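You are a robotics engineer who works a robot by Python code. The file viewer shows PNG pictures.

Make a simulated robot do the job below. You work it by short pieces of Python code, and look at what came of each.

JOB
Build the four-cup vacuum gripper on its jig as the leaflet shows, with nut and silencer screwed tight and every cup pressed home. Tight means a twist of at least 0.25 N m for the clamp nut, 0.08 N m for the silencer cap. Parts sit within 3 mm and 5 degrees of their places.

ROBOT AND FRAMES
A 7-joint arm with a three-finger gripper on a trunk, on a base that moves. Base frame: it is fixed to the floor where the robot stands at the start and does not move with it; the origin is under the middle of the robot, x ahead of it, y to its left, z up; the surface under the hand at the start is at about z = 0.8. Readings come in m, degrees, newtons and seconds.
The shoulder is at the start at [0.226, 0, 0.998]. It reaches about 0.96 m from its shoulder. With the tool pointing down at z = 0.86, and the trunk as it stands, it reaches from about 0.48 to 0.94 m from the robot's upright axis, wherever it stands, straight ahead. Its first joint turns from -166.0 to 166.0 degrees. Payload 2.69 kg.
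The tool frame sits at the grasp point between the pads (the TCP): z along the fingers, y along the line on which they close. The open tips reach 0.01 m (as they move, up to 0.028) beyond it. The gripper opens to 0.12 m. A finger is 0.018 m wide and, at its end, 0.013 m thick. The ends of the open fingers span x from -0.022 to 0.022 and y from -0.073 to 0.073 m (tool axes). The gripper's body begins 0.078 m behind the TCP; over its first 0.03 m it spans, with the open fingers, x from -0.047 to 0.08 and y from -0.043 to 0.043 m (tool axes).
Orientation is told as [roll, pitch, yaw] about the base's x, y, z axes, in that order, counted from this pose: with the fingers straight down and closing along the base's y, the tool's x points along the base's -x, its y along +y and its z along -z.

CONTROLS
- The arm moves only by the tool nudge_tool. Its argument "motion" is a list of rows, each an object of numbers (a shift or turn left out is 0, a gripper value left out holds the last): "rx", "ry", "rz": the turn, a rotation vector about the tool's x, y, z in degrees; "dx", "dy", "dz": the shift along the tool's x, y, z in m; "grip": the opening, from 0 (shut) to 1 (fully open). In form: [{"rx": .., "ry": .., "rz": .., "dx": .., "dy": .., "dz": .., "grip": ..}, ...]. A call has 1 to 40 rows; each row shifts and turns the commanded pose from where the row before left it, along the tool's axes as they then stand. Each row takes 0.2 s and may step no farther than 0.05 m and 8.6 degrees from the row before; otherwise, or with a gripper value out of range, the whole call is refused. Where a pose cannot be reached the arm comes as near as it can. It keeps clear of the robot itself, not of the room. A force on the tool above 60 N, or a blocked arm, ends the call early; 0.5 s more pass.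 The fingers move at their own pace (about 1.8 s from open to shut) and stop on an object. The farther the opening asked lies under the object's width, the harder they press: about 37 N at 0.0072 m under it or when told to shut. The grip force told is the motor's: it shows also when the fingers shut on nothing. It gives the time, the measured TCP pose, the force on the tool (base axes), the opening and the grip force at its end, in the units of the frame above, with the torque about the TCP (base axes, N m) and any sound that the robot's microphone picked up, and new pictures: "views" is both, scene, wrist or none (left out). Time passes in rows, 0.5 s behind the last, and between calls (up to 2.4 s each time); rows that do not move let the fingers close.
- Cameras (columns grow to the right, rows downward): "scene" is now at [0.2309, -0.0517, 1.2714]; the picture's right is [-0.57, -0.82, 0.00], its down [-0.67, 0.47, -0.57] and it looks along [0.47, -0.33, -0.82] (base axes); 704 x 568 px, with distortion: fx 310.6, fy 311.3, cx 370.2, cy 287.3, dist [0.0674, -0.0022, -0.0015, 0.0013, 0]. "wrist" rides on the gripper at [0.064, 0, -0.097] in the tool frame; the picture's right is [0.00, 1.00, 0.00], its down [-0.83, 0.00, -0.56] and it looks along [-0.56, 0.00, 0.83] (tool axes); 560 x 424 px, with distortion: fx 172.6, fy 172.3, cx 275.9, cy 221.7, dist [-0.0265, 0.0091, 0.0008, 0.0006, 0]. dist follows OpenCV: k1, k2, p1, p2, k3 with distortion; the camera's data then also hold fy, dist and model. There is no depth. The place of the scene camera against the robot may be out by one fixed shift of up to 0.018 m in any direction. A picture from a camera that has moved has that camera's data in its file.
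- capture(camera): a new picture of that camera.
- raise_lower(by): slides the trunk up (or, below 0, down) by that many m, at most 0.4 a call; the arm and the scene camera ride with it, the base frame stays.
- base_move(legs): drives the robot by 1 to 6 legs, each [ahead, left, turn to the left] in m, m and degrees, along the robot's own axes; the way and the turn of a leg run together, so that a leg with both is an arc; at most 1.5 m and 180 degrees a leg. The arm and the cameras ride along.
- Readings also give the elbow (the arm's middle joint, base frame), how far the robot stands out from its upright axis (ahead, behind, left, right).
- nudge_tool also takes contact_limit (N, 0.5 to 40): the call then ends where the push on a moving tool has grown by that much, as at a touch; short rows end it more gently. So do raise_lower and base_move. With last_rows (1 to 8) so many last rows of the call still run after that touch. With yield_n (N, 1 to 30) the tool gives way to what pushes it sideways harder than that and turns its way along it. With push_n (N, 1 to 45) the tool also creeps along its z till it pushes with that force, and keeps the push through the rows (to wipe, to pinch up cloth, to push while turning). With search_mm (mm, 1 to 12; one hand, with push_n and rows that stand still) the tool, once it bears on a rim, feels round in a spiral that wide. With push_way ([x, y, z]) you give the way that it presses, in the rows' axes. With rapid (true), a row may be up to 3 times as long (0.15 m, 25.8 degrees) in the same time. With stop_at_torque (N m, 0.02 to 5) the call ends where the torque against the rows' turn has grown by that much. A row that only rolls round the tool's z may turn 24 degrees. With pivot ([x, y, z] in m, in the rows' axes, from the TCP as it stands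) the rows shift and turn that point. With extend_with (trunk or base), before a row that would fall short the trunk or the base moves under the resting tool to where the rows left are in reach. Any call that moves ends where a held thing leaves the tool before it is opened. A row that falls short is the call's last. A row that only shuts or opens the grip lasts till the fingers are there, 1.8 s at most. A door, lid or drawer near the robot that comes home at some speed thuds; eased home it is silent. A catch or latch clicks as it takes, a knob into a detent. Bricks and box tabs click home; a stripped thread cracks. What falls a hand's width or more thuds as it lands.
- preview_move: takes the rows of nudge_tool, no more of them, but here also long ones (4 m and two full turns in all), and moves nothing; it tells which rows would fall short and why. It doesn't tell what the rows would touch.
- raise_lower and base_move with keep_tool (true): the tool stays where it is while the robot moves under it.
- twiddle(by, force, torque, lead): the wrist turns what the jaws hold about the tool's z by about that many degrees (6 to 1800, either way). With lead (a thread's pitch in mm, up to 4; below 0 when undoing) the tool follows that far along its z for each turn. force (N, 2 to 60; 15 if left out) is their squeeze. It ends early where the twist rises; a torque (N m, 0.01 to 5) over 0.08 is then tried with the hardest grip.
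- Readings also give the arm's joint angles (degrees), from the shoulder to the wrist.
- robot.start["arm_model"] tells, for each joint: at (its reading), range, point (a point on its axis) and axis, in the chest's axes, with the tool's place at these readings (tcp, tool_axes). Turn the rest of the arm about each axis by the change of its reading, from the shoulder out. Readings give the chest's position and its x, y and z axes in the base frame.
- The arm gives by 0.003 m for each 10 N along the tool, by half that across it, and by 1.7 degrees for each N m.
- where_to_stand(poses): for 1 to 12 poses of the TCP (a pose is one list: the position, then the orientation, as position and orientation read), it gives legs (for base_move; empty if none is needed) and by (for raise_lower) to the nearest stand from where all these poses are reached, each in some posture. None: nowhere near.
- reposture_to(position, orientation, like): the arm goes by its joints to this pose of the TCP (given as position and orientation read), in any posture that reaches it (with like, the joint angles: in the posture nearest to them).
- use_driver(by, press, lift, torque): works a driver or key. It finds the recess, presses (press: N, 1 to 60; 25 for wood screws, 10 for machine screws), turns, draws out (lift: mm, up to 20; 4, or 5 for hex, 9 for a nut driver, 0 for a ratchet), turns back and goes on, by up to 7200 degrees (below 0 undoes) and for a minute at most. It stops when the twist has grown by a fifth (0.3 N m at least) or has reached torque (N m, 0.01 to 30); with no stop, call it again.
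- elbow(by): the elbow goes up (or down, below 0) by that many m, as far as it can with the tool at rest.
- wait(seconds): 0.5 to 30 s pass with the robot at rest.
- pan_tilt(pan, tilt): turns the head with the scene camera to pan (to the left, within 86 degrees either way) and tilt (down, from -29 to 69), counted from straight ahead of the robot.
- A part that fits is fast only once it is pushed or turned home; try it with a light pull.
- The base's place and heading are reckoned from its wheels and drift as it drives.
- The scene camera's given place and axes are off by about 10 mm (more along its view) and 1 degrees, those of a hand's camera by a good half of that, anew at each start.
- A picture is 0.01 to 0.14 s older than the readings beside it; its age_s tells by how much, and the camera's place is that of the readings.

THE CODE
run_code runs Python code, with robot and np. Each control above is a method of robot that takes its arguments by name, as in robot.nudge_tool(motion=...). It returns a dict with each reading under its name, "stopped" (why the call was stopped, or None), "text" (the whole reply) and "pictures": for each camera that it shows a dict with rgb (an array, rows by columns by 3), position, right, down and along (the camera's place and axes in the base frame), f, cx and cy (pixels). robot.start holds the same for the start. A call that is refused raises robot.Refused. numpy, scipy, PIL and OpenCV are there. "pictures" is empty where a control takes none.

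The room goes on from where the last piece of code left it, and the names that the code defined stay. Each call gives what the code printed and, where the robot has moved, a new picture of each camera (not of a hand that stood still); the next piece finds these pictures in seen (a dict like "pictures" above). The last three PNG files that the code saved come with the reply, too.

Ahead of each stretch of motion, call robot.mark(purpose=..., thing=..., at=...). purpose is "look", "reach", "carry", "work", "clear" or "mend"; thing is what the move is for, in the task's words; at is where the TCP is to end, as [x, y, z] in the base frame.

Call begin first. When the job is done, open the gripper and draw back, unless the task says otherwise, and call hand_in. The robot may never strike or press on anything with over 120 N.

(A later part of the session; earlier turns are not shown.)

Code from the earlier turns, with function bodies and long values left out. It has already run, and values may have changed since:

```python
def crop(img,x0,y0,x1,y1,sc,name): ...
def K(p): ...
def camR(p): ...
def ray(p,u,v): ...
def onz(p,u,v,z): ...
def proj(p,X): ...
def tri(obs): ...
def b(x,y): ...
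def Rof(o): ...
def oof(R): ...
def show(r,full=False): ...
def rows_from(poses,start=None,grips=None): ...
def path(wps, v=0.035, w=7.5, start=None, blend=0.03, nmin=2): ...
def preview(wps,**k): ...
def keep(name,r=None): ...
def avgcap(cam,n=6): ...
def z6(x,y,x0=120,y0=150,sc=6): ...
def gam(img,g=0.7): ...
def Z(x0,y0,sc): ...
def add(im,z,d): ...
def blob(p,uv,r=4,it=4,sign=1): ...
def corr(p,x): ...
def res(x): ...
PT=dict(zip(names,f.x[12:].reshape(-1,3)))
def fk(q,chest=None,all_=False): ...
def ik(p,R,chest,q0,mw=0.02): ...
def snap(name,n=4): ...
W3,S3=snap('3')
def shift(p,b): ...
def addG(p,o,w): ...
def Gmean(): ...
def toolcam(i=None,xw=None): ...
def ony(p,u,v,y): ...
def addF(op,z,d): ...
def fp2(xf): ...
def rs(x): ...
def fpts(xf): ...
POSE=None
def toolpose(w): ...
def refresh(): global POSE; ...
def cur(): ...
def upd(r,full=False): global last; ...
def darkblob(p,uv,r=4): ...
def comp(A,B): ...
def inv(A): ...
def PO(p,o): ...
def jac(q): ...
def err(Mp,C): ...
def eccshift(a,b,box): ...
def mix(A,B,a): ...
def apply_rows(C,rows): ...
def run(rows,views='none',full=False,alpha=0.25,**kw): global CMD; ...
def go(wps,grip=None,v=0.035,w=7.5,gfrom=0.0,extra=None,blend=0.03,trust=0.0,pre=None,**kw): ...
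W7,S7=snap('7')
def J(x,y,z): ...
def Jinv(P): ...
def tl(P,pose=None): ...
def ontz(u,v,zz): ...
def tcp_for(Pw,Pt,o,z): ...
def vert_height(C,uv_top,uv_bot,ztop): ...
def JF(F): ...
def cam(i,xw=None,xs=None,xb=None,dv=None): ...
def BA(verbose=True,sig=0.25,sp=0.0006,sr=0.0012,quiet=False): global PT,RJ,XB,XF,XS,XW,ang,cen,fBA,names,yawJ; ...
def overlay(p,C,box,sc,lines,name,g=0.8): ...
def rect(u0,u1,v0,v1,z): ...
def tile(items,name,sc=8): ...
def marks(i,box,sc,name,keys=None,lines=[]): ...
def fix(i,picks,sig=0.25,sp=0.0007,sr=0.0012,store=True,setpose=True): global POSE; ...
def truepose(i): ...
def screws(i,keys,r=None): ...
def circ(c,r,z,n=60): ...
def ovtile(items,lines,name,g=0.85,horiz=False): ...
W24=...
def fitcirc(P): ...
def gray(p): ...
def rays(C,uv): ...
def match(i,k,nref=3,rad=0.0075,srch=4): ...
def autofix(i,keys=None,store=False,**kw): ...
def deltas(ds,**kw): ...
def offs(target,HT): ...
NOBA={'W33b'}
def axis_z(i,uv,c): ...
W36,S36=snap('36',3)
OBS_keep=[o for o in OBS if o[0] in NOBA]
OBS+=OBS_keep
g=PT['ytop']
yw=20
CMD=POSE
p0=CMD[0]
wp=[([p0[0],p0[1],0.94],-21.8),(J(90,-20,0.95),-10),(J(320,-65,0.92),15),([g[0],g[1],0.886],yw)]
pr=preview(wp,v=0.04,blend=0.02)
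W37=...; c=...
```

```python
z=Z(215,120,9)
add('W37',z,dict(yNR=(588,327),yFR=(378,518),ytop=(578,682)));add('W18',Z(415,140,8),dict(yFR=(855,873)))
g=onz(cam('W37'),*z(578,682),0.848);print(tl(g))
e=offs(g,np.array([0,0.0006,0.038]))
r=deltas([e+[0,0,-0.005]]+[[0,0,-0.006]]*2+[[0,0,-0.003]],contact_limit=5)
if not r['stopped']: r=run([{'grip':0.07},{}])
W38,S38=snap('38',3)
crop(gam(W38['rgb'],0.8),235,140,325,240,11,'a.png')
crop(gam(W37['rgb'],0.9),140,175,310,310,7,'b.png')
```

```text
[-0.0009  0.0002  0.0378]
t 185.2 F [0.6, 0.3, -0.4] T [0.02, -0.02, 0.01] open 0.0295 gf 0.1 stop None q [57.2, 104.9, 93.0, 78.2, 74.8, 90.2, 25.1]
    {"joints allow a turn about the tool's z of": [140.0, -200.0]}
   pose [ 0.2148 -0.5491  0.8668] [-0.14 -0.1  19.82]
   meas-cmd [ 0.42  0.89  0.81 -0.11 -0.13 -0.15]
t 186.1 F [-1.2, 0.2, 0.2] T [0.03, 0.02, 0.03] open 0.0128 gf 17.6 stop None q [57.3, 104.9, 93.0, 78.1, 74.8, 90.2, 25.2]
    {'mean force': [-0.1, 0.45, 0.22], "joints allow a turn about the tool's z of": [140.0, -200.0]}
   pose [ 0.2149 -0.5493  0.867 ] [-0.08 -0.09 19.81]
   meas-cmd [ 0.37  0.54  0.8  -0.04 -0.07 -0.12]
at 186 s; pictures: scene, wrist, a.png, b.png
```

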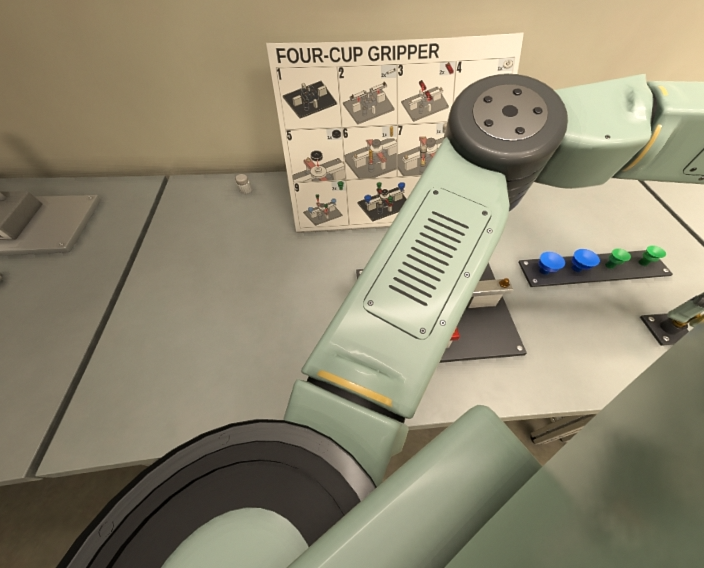

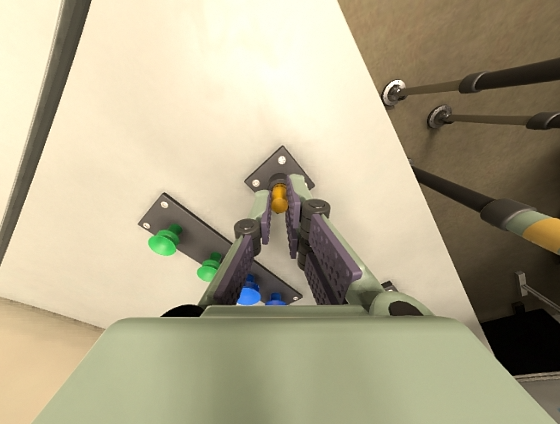

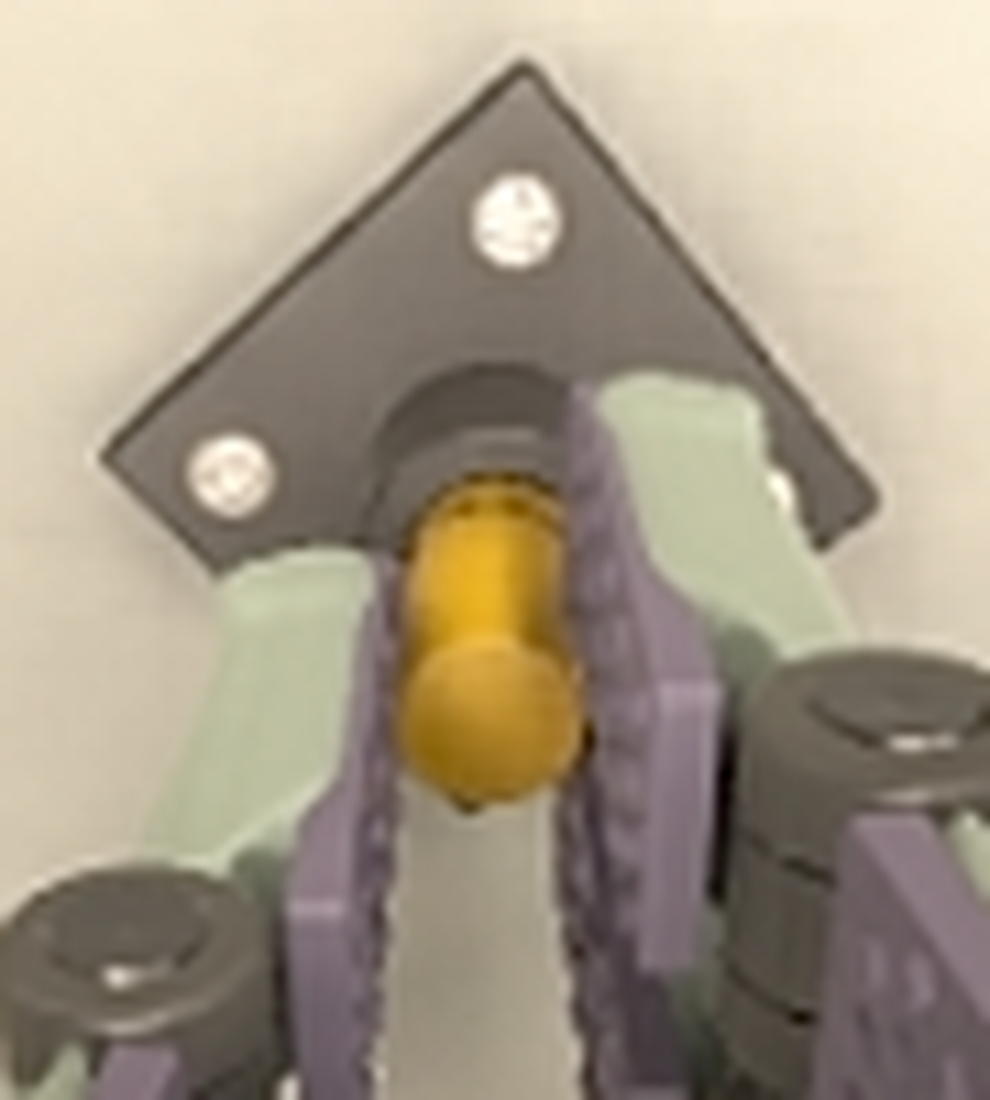

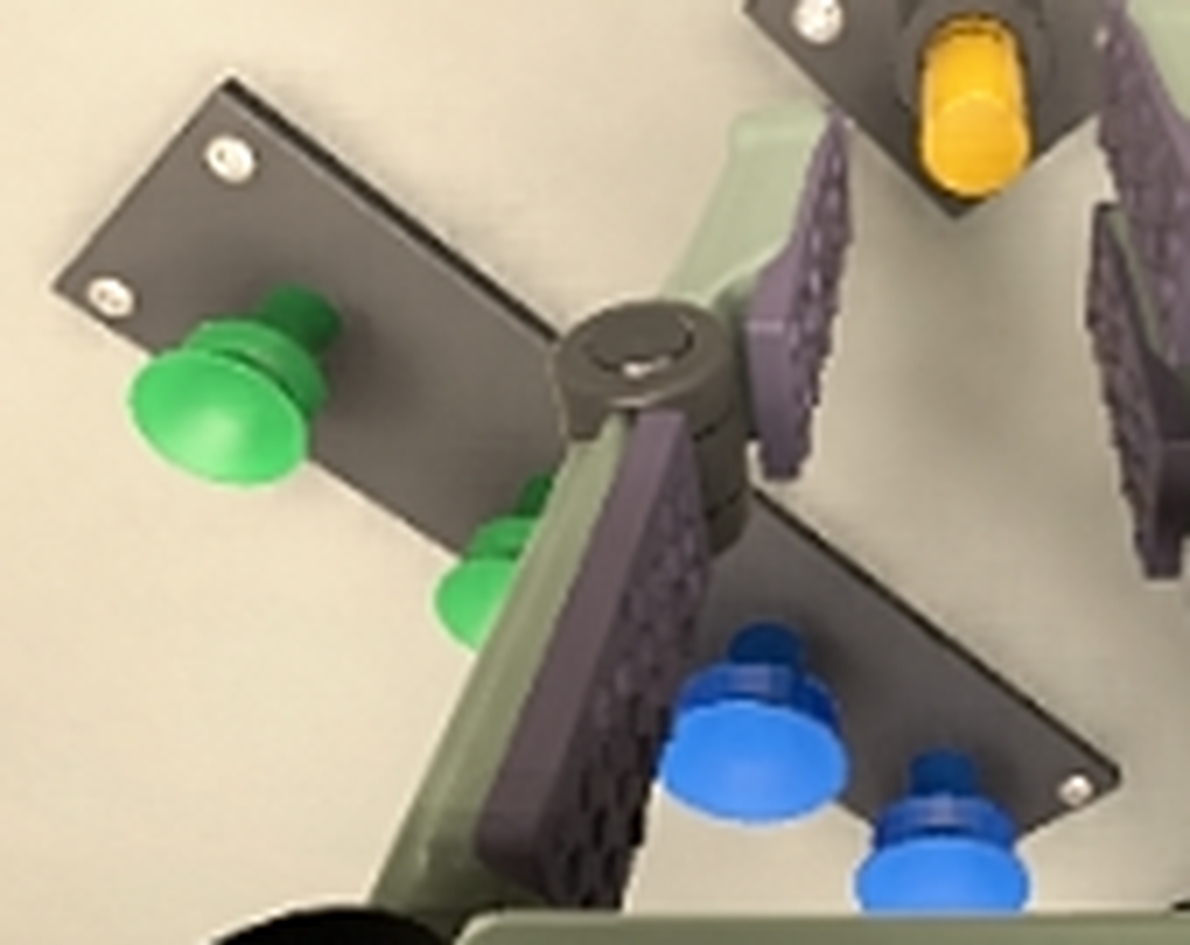

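```python
add('W37',Z(140,175,7),dict(cNR=(229,158),cFR=(110,297),cNL=(1076,790),g2=(218,417)))
z=Z(235,140,11);print(ontz(*z(490,720),0.019))
HT=np.array([0.0,0.0005,0.063]);yw=55
t=tcp_for(PT['port'],HT,yw,0.926)
robot.mark(purpose='carry',thing='yellow silencer element',at=[float(t[0]),float(t[1]),0.888])
p0=CMD[0]
pre=[{'dz':-0.004},{'dz':-0.009},{'dz':-0.012}]
wp=[([p0[0],p0[1],0.905],20),(J(250,-70,0.95),29),(J(-10,-60,0.957),50),([t[0],t[1],0.948],yw),(t,yw)]
pr=robot.preview_move(motion=pre+rows_from(path(wp,start=apply_rows(CMD,pre)),start=apply_rows(CMD,pre)));print(pr['text'])
r=go(wp,v=0.038,blend=0.015,pre=pre,extra=[{}])
W39,S39=snap('39',3);autofix('W39')
print(Jinv(POSE[0]+POSE[1]@HT),oof(POSE[1]),Jinv(CMD[0]+CMD[1]@HT),Jinv(PT['port']))
bot=POSE[0]+POSE[1]@HT;top=POSE[0]+POSE[1]@np.array([0,0.0005,0.019])
ovtile([('W39',(235,130,325,230),11)],[(circ(PT['port'],.010,.8535),'red'),(circ(bot,.007,bot[2]),'lime'),(circ(top,.007,top[2]),'cyan')],'a.png',0.8)
ovtile([('S39',(375,275,455,355),12)],[(circ(PT['port'],.010,.8535),'red'),(circ(bot,.007,bot[2]),'lime')],'b.png',0.8)
```

```text
[-0.0006  0.0002  0.019 ]
every row is in reach
t 190.1 F [0.0, 0.2, 0.3] T [0.02, -0.02, -0.02] open 0.0128 gf 16.6 stop None q [-15.0, 103.4, 62.1, 139.2, 60.1, 96.8, -4.3]
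    {"joints allow a turn about the tool's z of": [180.0, -180.0]}
   pose [ 0.4265 -0.1951  0.925 ] [-0.09  0.17 54.95]
   meas-cmd [-2.05 -0.73 -1.02 -0.19  0.03 -0.05]
fix W39 [ 0.34 -0.22  0.7 ] [-0.01 -0.   -0.02] res {'sFL': [0.2, -0.1], 'Fb': [-0.2, -0.1], 'Nb': [0.0, 0.1]}
[-53.1 -55.9 862.7] [-0.0994  0.181  54.9324] [-54.6 -55.3 862.7] [-55.  -54.9 853.1]
at 190 s; pictures: scene, wrist, a.png, b.png
```

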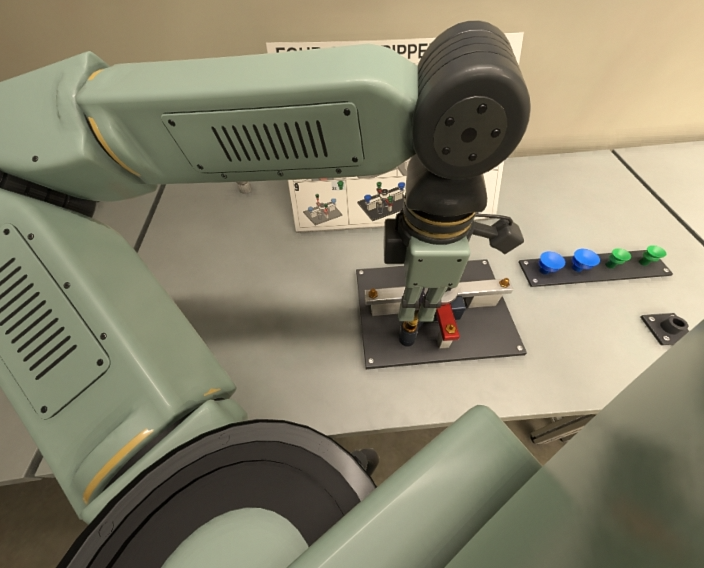

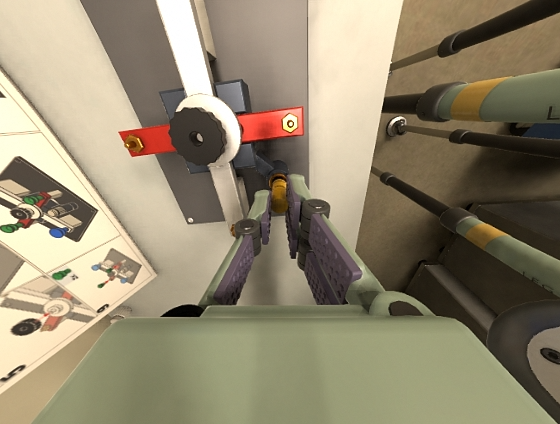

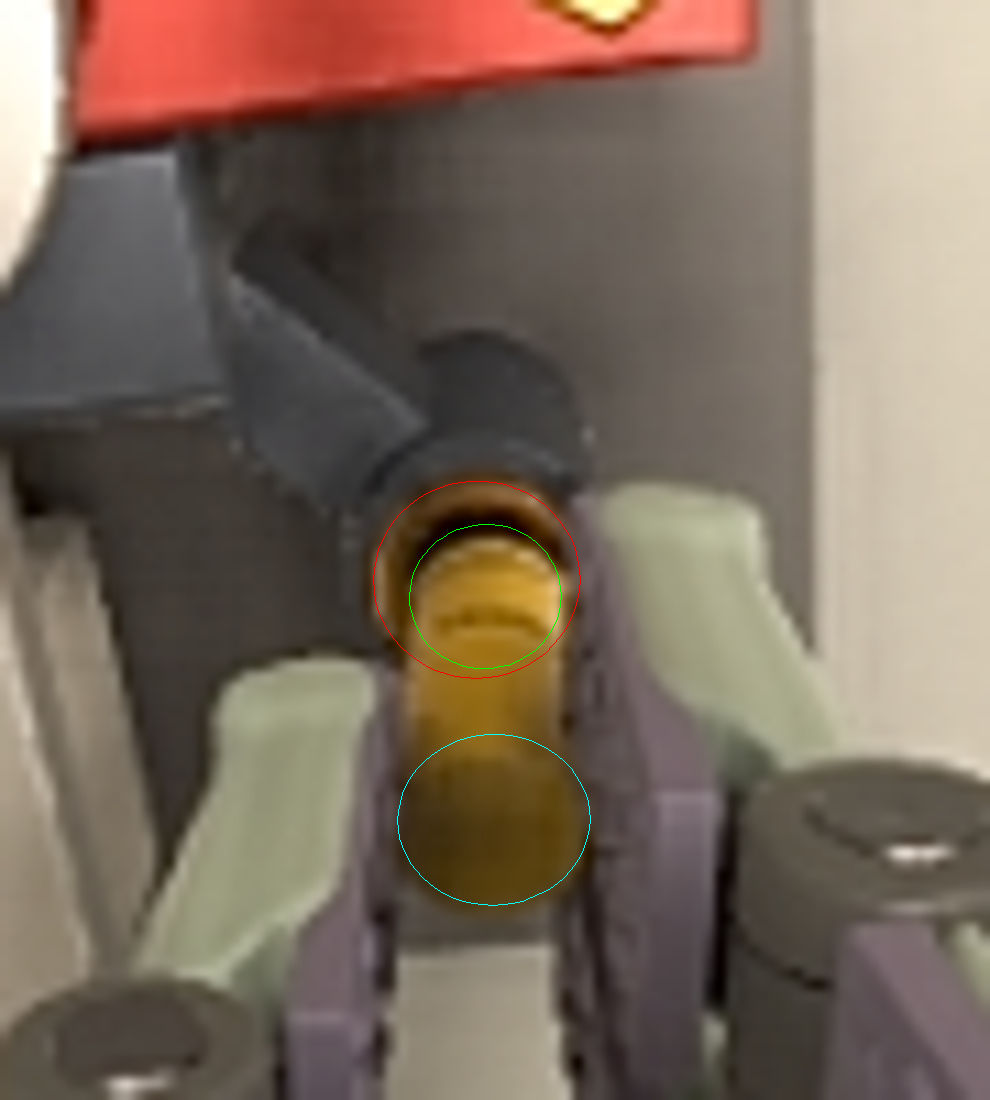

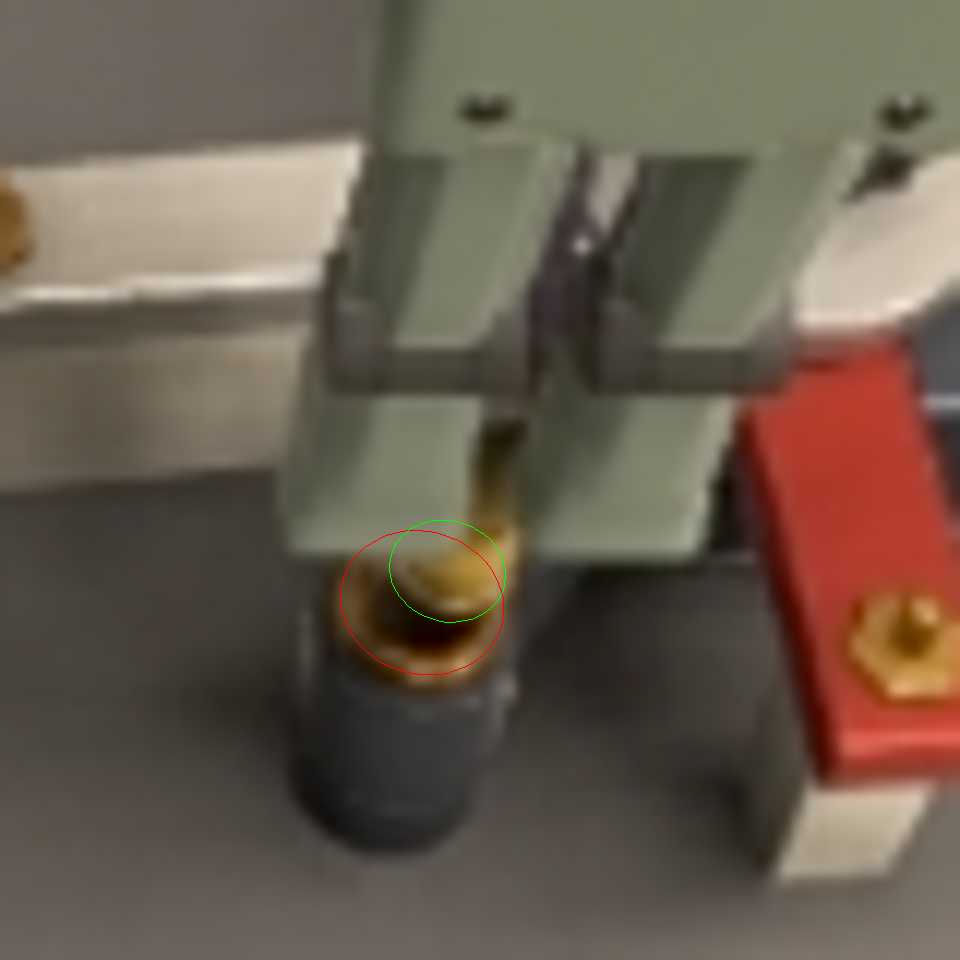

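```python
HT=np.array([-0.0007,0.0004,0.063])
e=offs(PT['port'],HT)*0.9;print(JF(e*1e3))
r=deltas([e+[0,0,-0.002]]+[[0,0,-0.003]]*13+[[0,0,-0.002]]*2,contact_limit=5)
W40,S40=snap('40',3);autofix('W40')
print(JF(r['ft_force']),Jinv(POSE[0]+POSE[1]@HT),POSE[0],oof(POSE[1]))
bot=POSE[0]+POSE[1]@HT
ovtile([('W40',(235,140,325,240),11)],[(circ(PT['port'],.010,.8535),'red')],'a.png',0.8)
ovtile([('S40',(375,275,455,355),12)],[],'b.png',0.8)
```

```text
[-1.1  0.7  0. ]
t 193.7 F [-0.2, -0.4, 1.4] T [0.01, -0.04, 0.01] open 0.0128 gf 16.3 stop stopped in row 15: the force on the tool changed by as much as was asked; the commanded pose now lies on the row's line, as far along as the tool got q [-15.5, 101.1, 68.2, 142.2, 66.0, 93.9, -4.7]
    {"joints allow a turn about the tool's z of": [180.0, -170.0], 'stopped in row 15': "the force on the tool changed by as much as was asked; the commanded pose now lies on the row's line, as far along as the tool got"}
   pose [ 0.4268 -0.1943  0.8867] [-0.09  0.27 54.93]
fix W40 [ 1.55 -0.43  0.94] [-0.03  0.01 -0.02] res {'sFL': [0.6, -0.6], 'Fb': [-0.2, -0.0], 'Nb': [-0.0, 0.2]}
[0.4 0.  1.4] [-54.9 -54.6 824.6] [ 0.4283 -0.1948  0.8876] [-0.0961  0.304  54.909 ]
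at 194 s; pictures: scene, wrist, a.png, b.png
```

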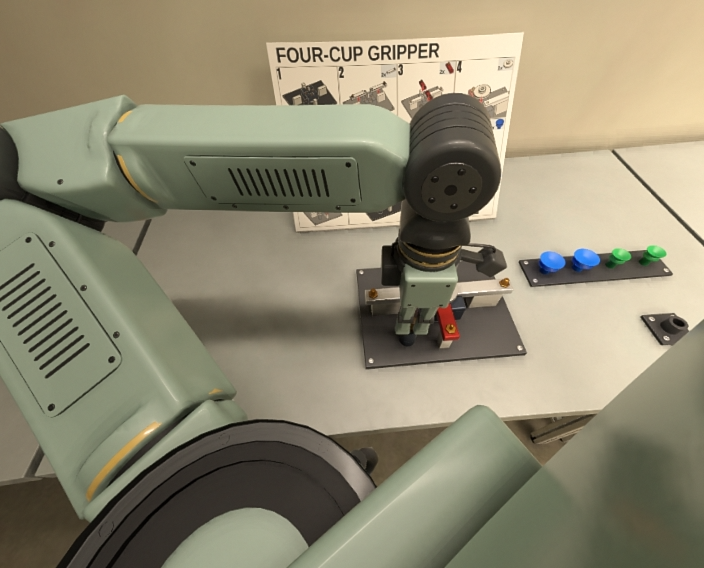

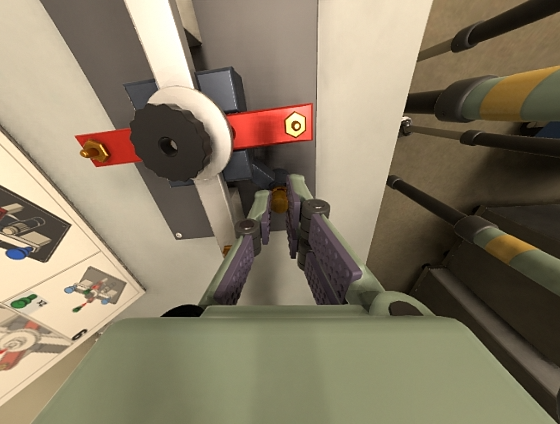

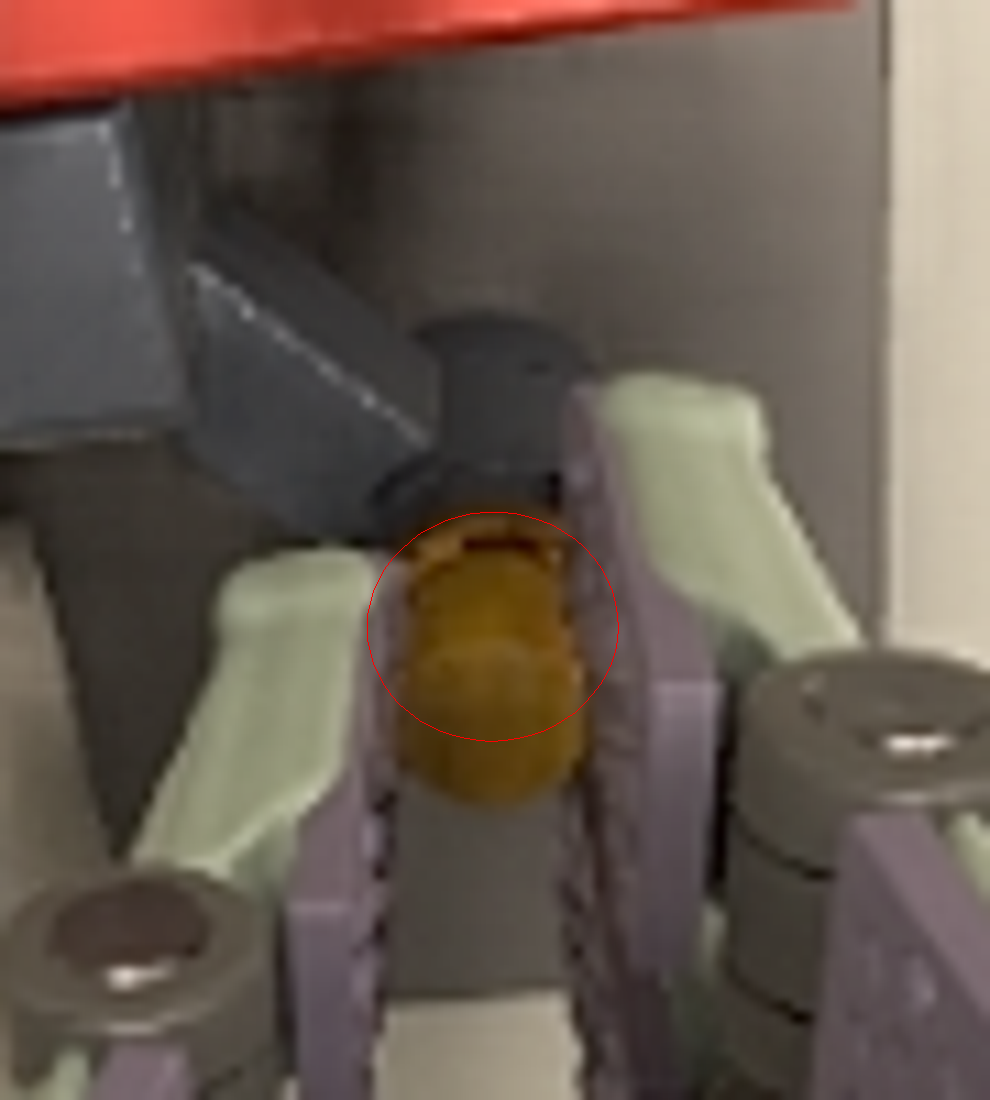

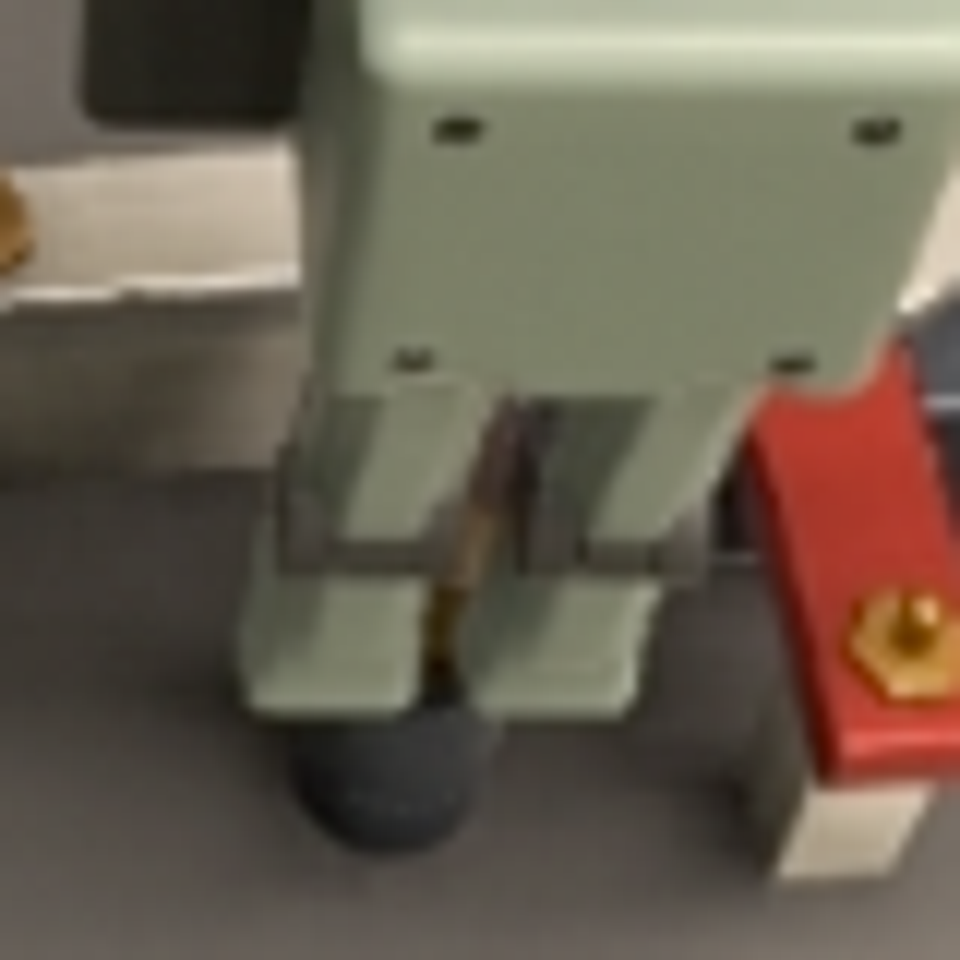

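```python
for uv in [(5,72),(85,190),(165,295)]: print('table back',Jinv(onz(cam('W6'),*uv,0.798)))
for uv in [(60,176),(250,172),(560,153)]: print('scene back',Jinv(onz(cam('S3'),*uv,0.798)))
print(Jinv(PT['captop']))
for uv in [(312,14),(150,20),(10,17)]: print('leaflet side',Jinv(onz(cam('W6'),*uv,0.798)))
crop(gam(S3['rgb'],0.8),100,100,330,220,6,'a.png')
crop(gam(W7['rgb'],0.8),0,60,220,330,4,'b.png')
crop(gam(W24['rgb'],0.8),380,0,560,260,4,'c.png')
```

```text
table back [-262.9  420.3  798. ]
table back [-349.2  426.5  798. ]
table back [-528.5  417.   798. ]
scene back [-752.2  417.5  798. ]
scene back [-352.7  416.   798. ]
scene back [411.7 416.8 798. ]
[-356.2  353.8  830.7]
leaflet side [-239.5  211.8  798. ]
leaflet side [-239.6  311.9  798. ]
leaflet side [-239.6  393.2  798. ]
at 194 s; pictures: a.png, b.png, c.png
```

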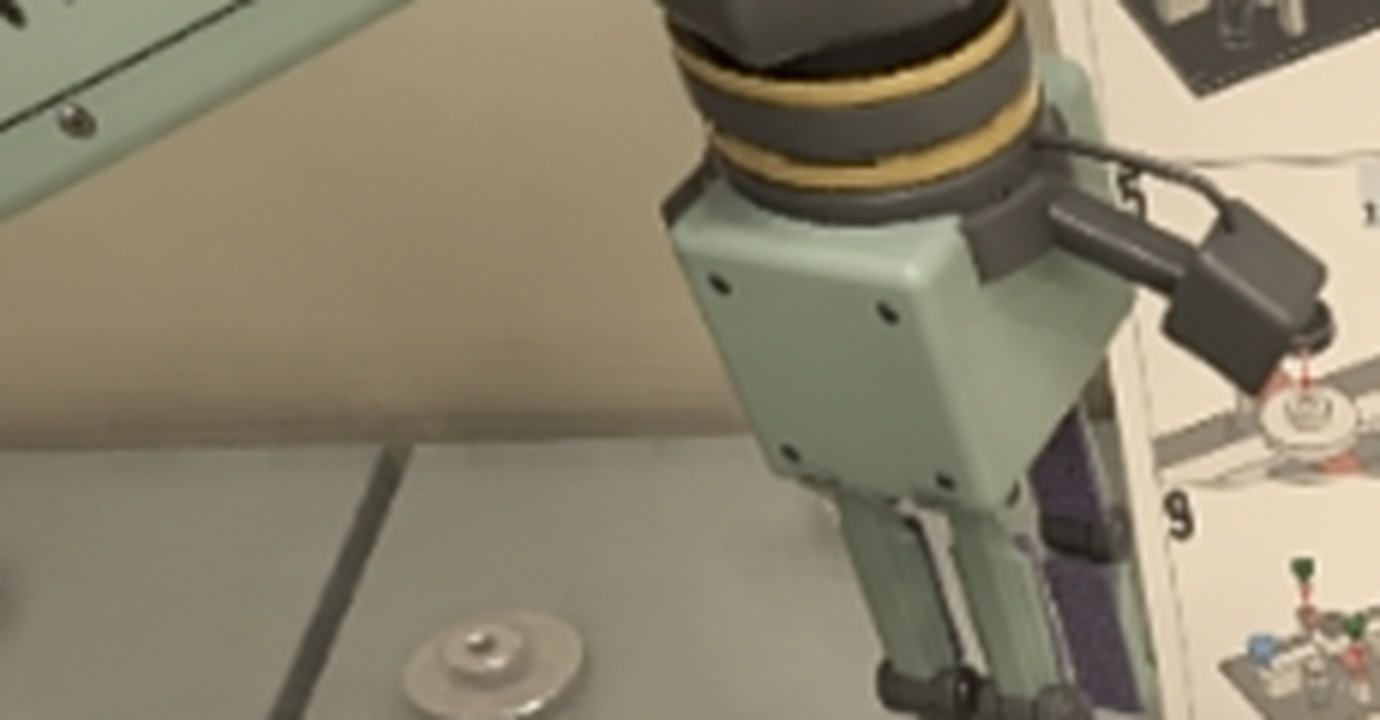

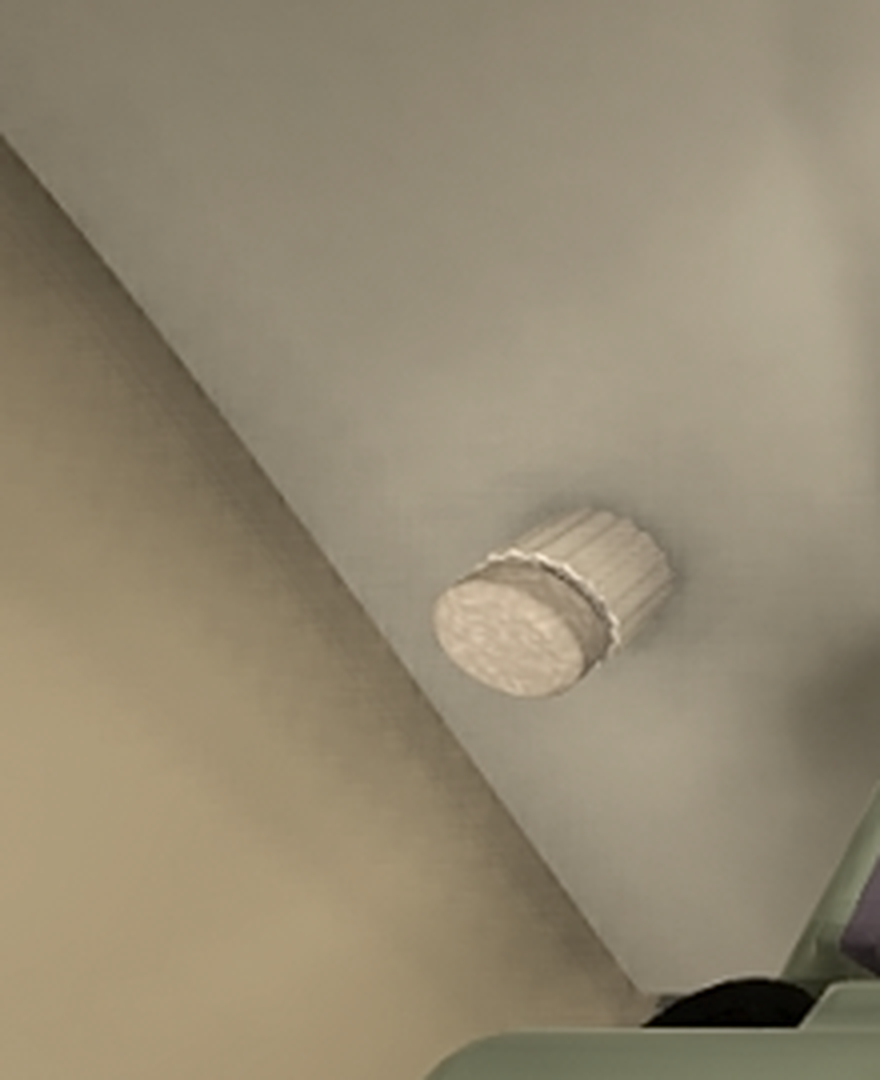

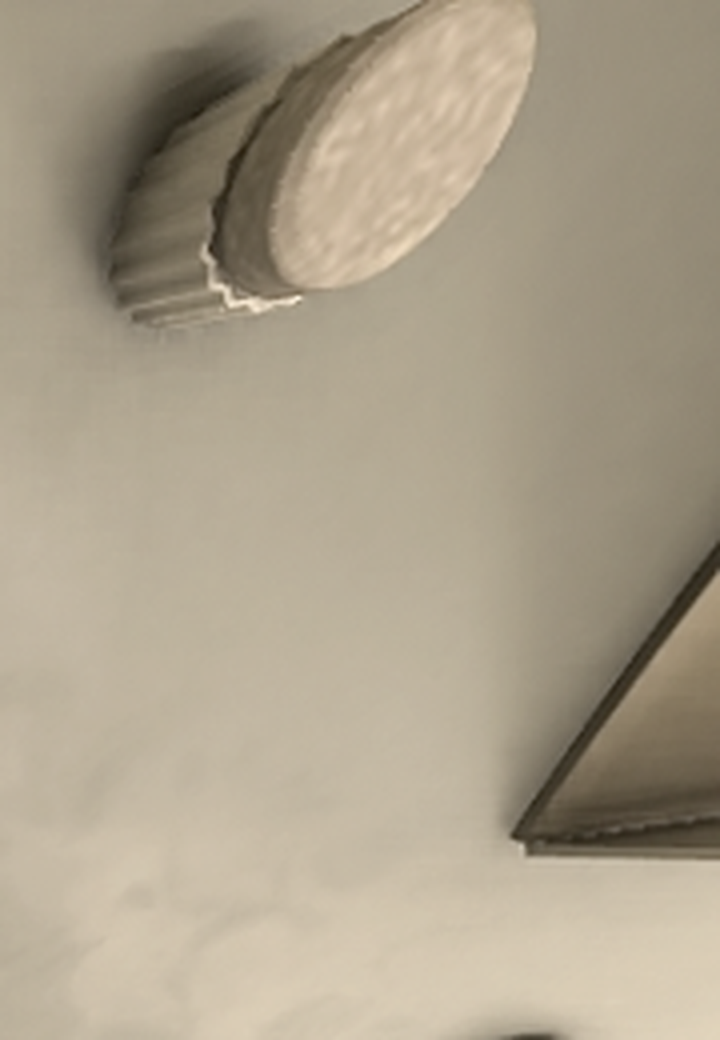

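```python
g=PT['captop'];yw=240;CMD=POSE;p0=CMD[0]
wp=[([p0[0],p0[1],0.925],56),(J(-130,-10,0.945),100),(J(-290,150,0.935),185),(J(-352,290,0.905),232),([g[0],g[1],0.872],yw)]
pr=preview(wp,v=0.04,w=8.3,blend=0.02);print(len(path(wp,v=0.04,w=8.3,blend=0.02)))
if 'every row is in reach' in pr['text']:
    robot.mark(purpose='clear',thing='yellow silencer element',at=[float(p0[0]),float(p0[1]),0.925])
    r=run([{'grip':0.24}])
    robot.mark(purpose='reach',thing='silencer cap',at=[float(g[0]),float(g[1]),0.841])
    r=go(wp,v=0.04,w=8.3,blend=0.02,extra=[{}],grip=0.36,gfrom=0.3)
    W41,S41=snap('41',3)
    c=PT['captop'];ovtile([('W41',(215,130,345,250),9)],[(circ(c,.0125,.8315),'red'),(circ(c,.0135,.821),'cyan'),(circ(c,.0135,.798),'lime')],'a.png',0.8)
    crop(gam(S41['rgb'],0.8),360,240,525,360,8,'b.png')
```

```text
every row is in reach
26
t 194.2 F [0.3, -0.4, 0.8] T [-0.03, -0.03, -0.03] open 0.0288 gf 0.0 stop None q [-15.5, 101.1, 68.2, 142.3, 66.0, 93.9, -4.7]
    {'mean force': [-0.45, -0.16, -0.02], "joints allow a turn about the tool's z of": [180.0, -170.0]}
   pose [ 0.4268 -0.1943  0.8867] [-0.08  0.27 54.94]
   meas-cmd [-1.56  0.51 -0.9   0.04 -0.01  0.03]
t 200.0 F [-0.5, 0.4, 0.1] T [-0.02, -0.02, -0.02] open 0.0429 gf 0.0 stop None q [-12.2, 104.8, 99.4, 53.5, 72.9, 91.6, -100.5]
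    {"joints allow a turn about the tool's z of": [270.0, -70.0]}
   pose [ 0.9326 -0.1246  0.8709] [  -0.09    0.45 -119.88]
   meas-cmd [ 1.04  3.97 -1.12  0.43 -0.15  0.12]
at 200 s; pictures: scene, wrist, a.png, b.png
```

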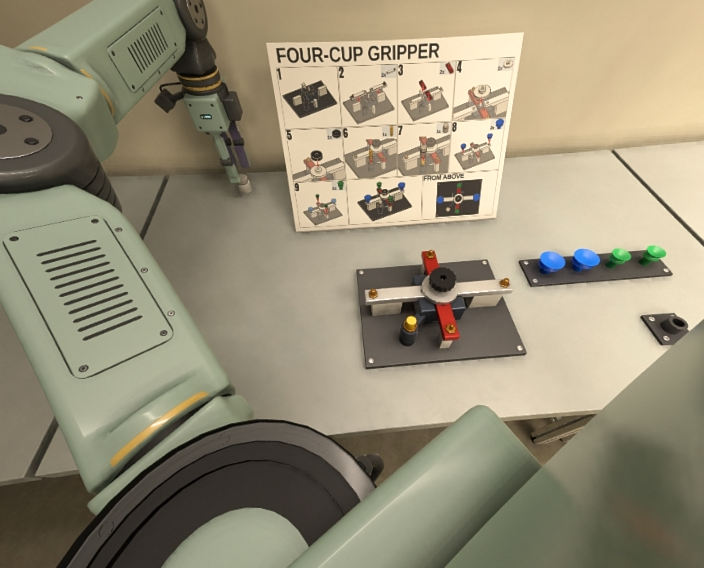

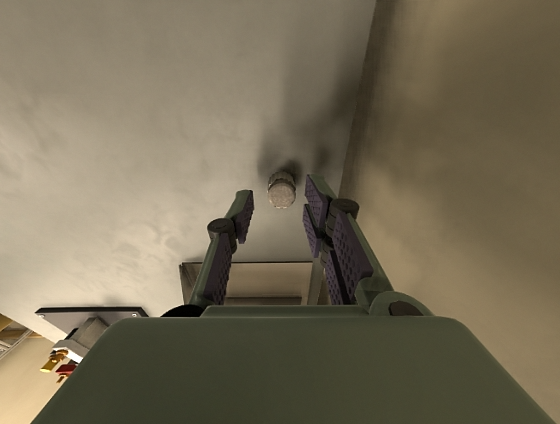

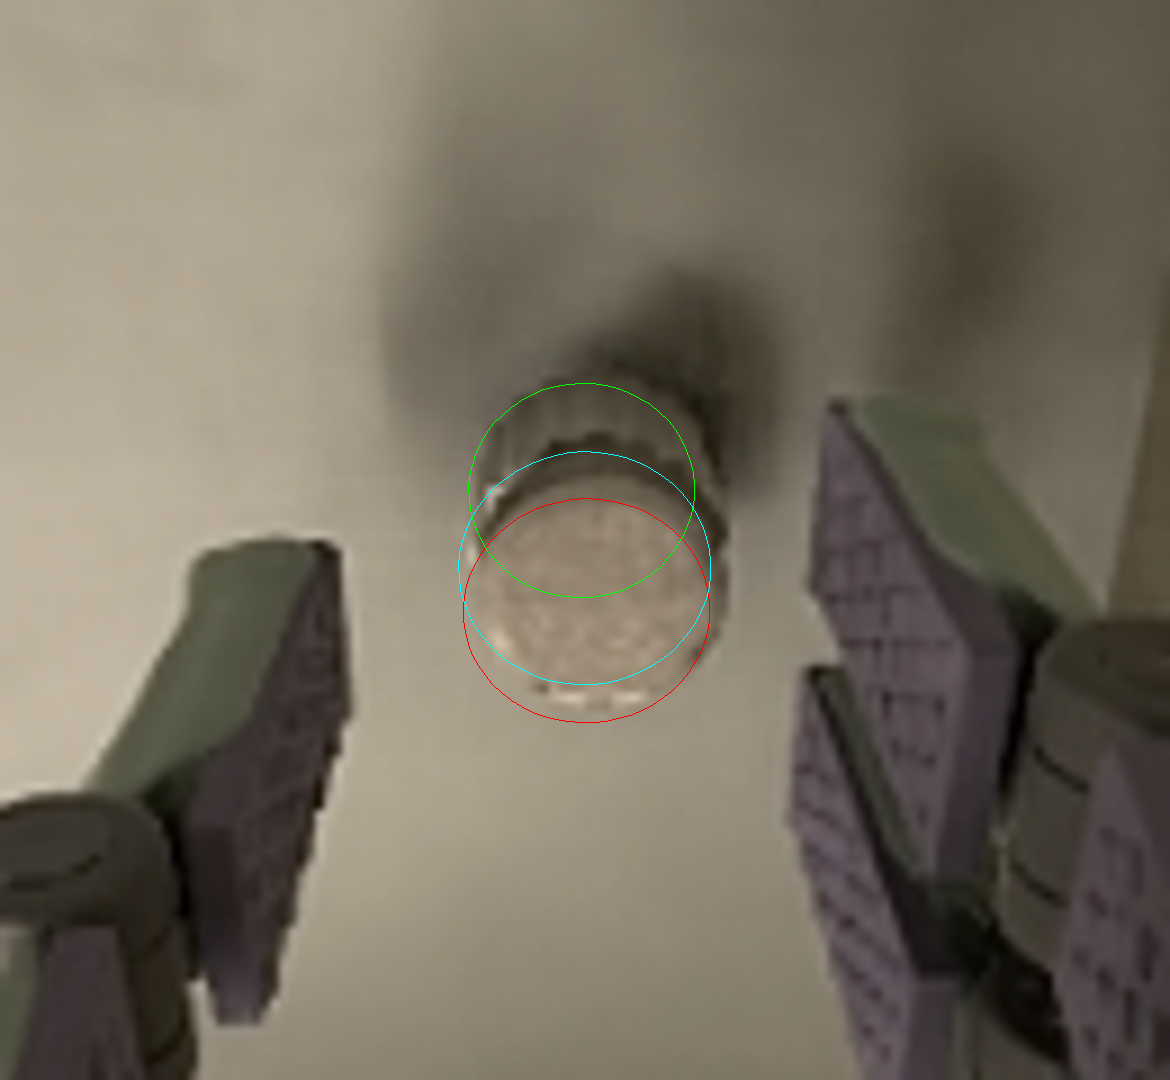

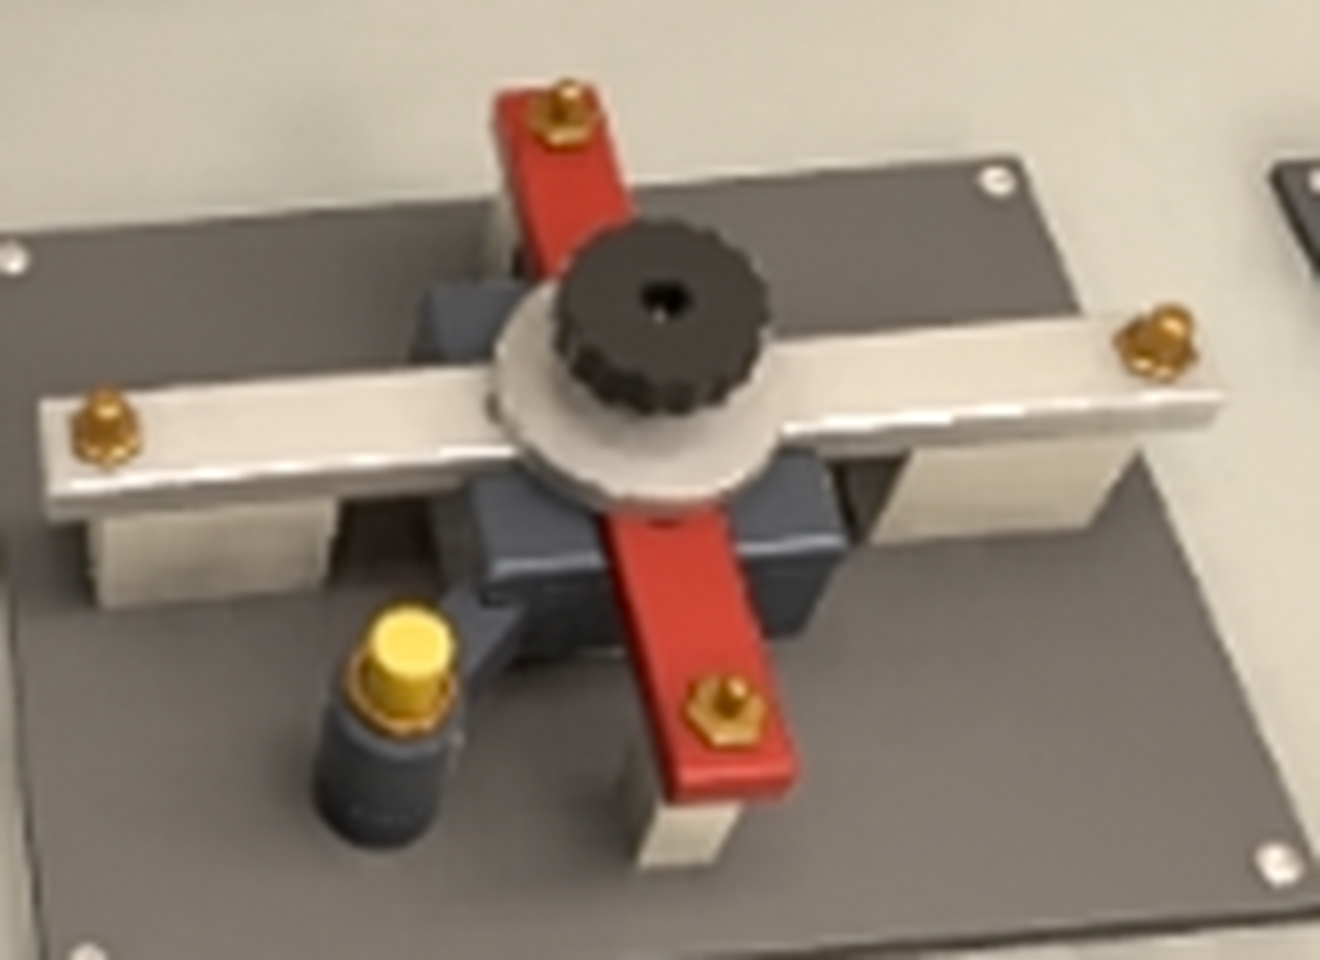

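```python
z=Z(215,130,9);C=cam('W41')
g=onz(C,*z(587+13,612-12),0.8315);print(tl(g))
e=offs(g,np.array([0,0.0003,0.04]))
r=deltas([e*0.6+[0,0,-0.003],e*0.4+[0,0,-0.006]]+[[0,0,-0.006]]*3+[[0,0,-0.003]],contact_limit=5)
if not r['stopped']: r=run([{'grip':0.15},{}])
W42,S42=snap('42',3)
crop(gam(W42['rgb'],0.7),235,155,325,245,12,'a.png')
```

```text
[-0.0025  0.0025  0.0394]
t 201.8 F [-0.2, -0.2, -0.7] T [0.01, 0.02, -0.02] open 0.0429 gf 0.0 stop None q [-12.3, 102.7, 100.4, 54.7, 74.0, 89.1, -101.3]
    {"joints allow a turn about the tool's z of": [270.0, -70.0]}
   pose [ 0.9341 -0.1283  0.8412] [  -0.08    0.4  -119.8 ]
   meas-cmd [ 1.69  2.54 -0.49  0.28 -0.1   0.17]
t 203.2 F [0.3, -0.1, -0.1] T [0.04, 0.02, -0.01] open 0.0259 gf 35.3 stop None q [-12.3, 102.7, 100.5, 54.7, 74.0, 89.1, -101.3]
    {'mean force': [0.04, -0.05, -0.14], "joints allow a turn about the tool's z of": [270.0, -70.0]}
   pose [ 0.9341 -0.1283  0.841 ] [  -0.08    0.4  -119.8 ]
   meas-cmd [ 1.27  1.91 -0.57  0.21 -0.07  0.13]
at 203 s; pictures: scene, wrist, a.png
```

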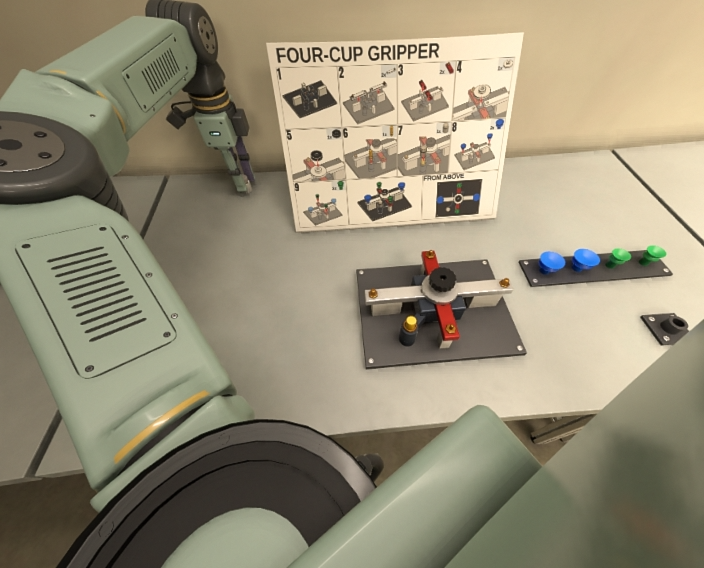

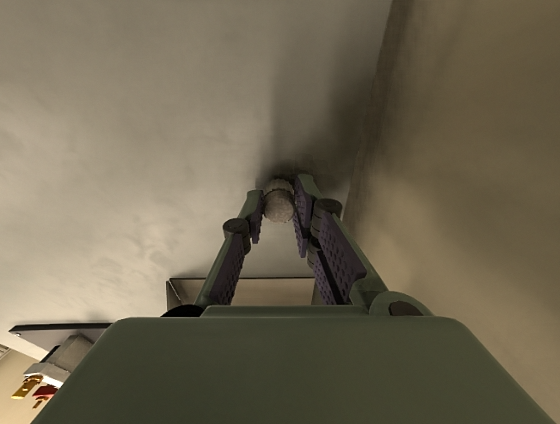

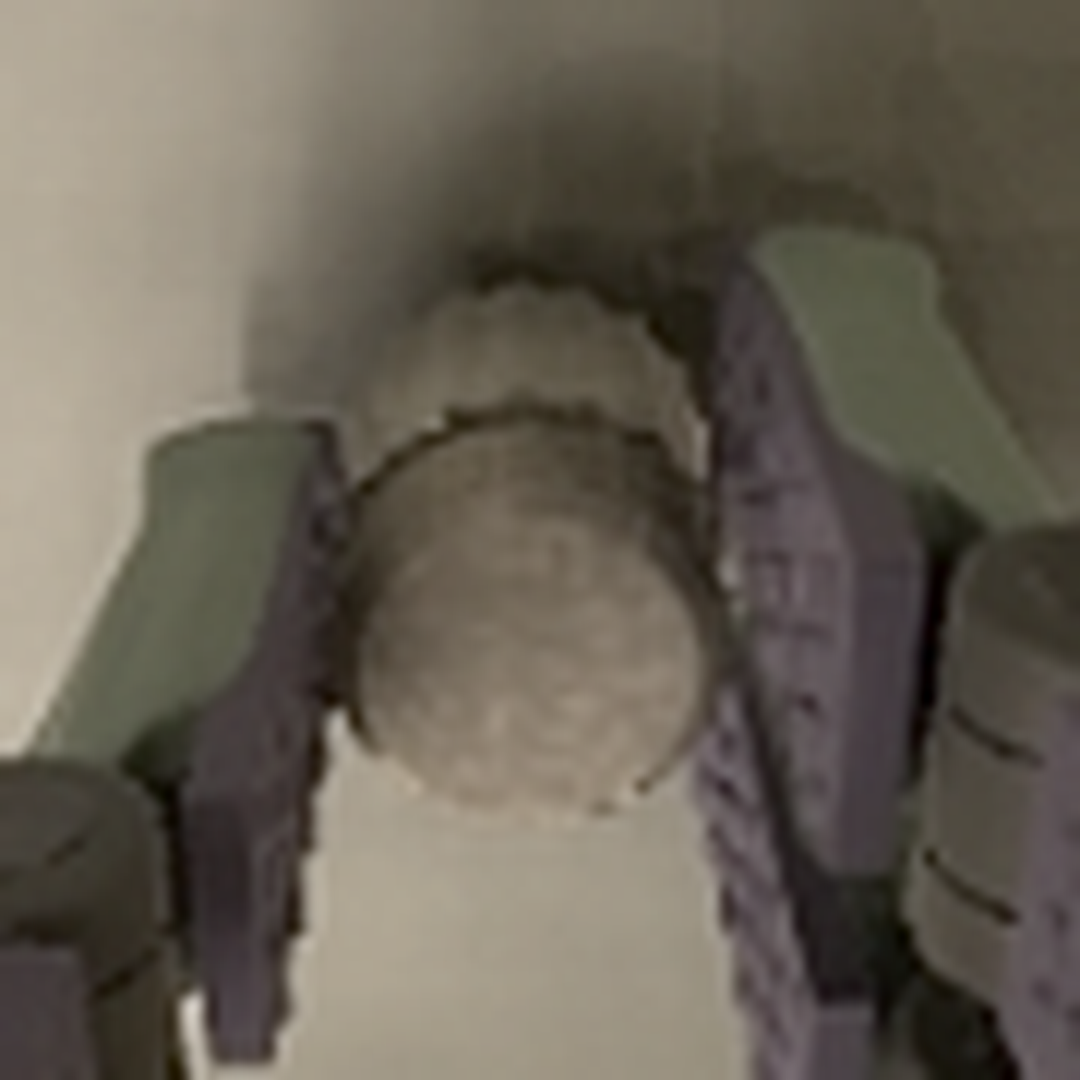

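```python
z=Z(235,155,12)
print(ontz(*z(535,275),0.043)*1e3,ontz(*z(535,400),0.020)*1e3)
for zz in (0.008,0.0095,0.011):
    c_,r_=fitcirc([ontz(*z(*xy),zz) for xy in[(535,505),(358,665),(710,665),(530,820),(410,555),(660,555),(645,785),(400,775)]]);print(zz,c_*1e3,r_*1e3)
```

```text
[13.7661  0.5465 43.    ] [13.6284  0.177  20.    ]
0.008 [ 0.5698 -0.0749] 11.1407936771913
0.0095 [-0.2981 -0.0471] 11.29033224078764
0.011 [-1.166  -0.0194] 11.439870804383983
at 203 s; pictures: none, as the robot has not moved
```

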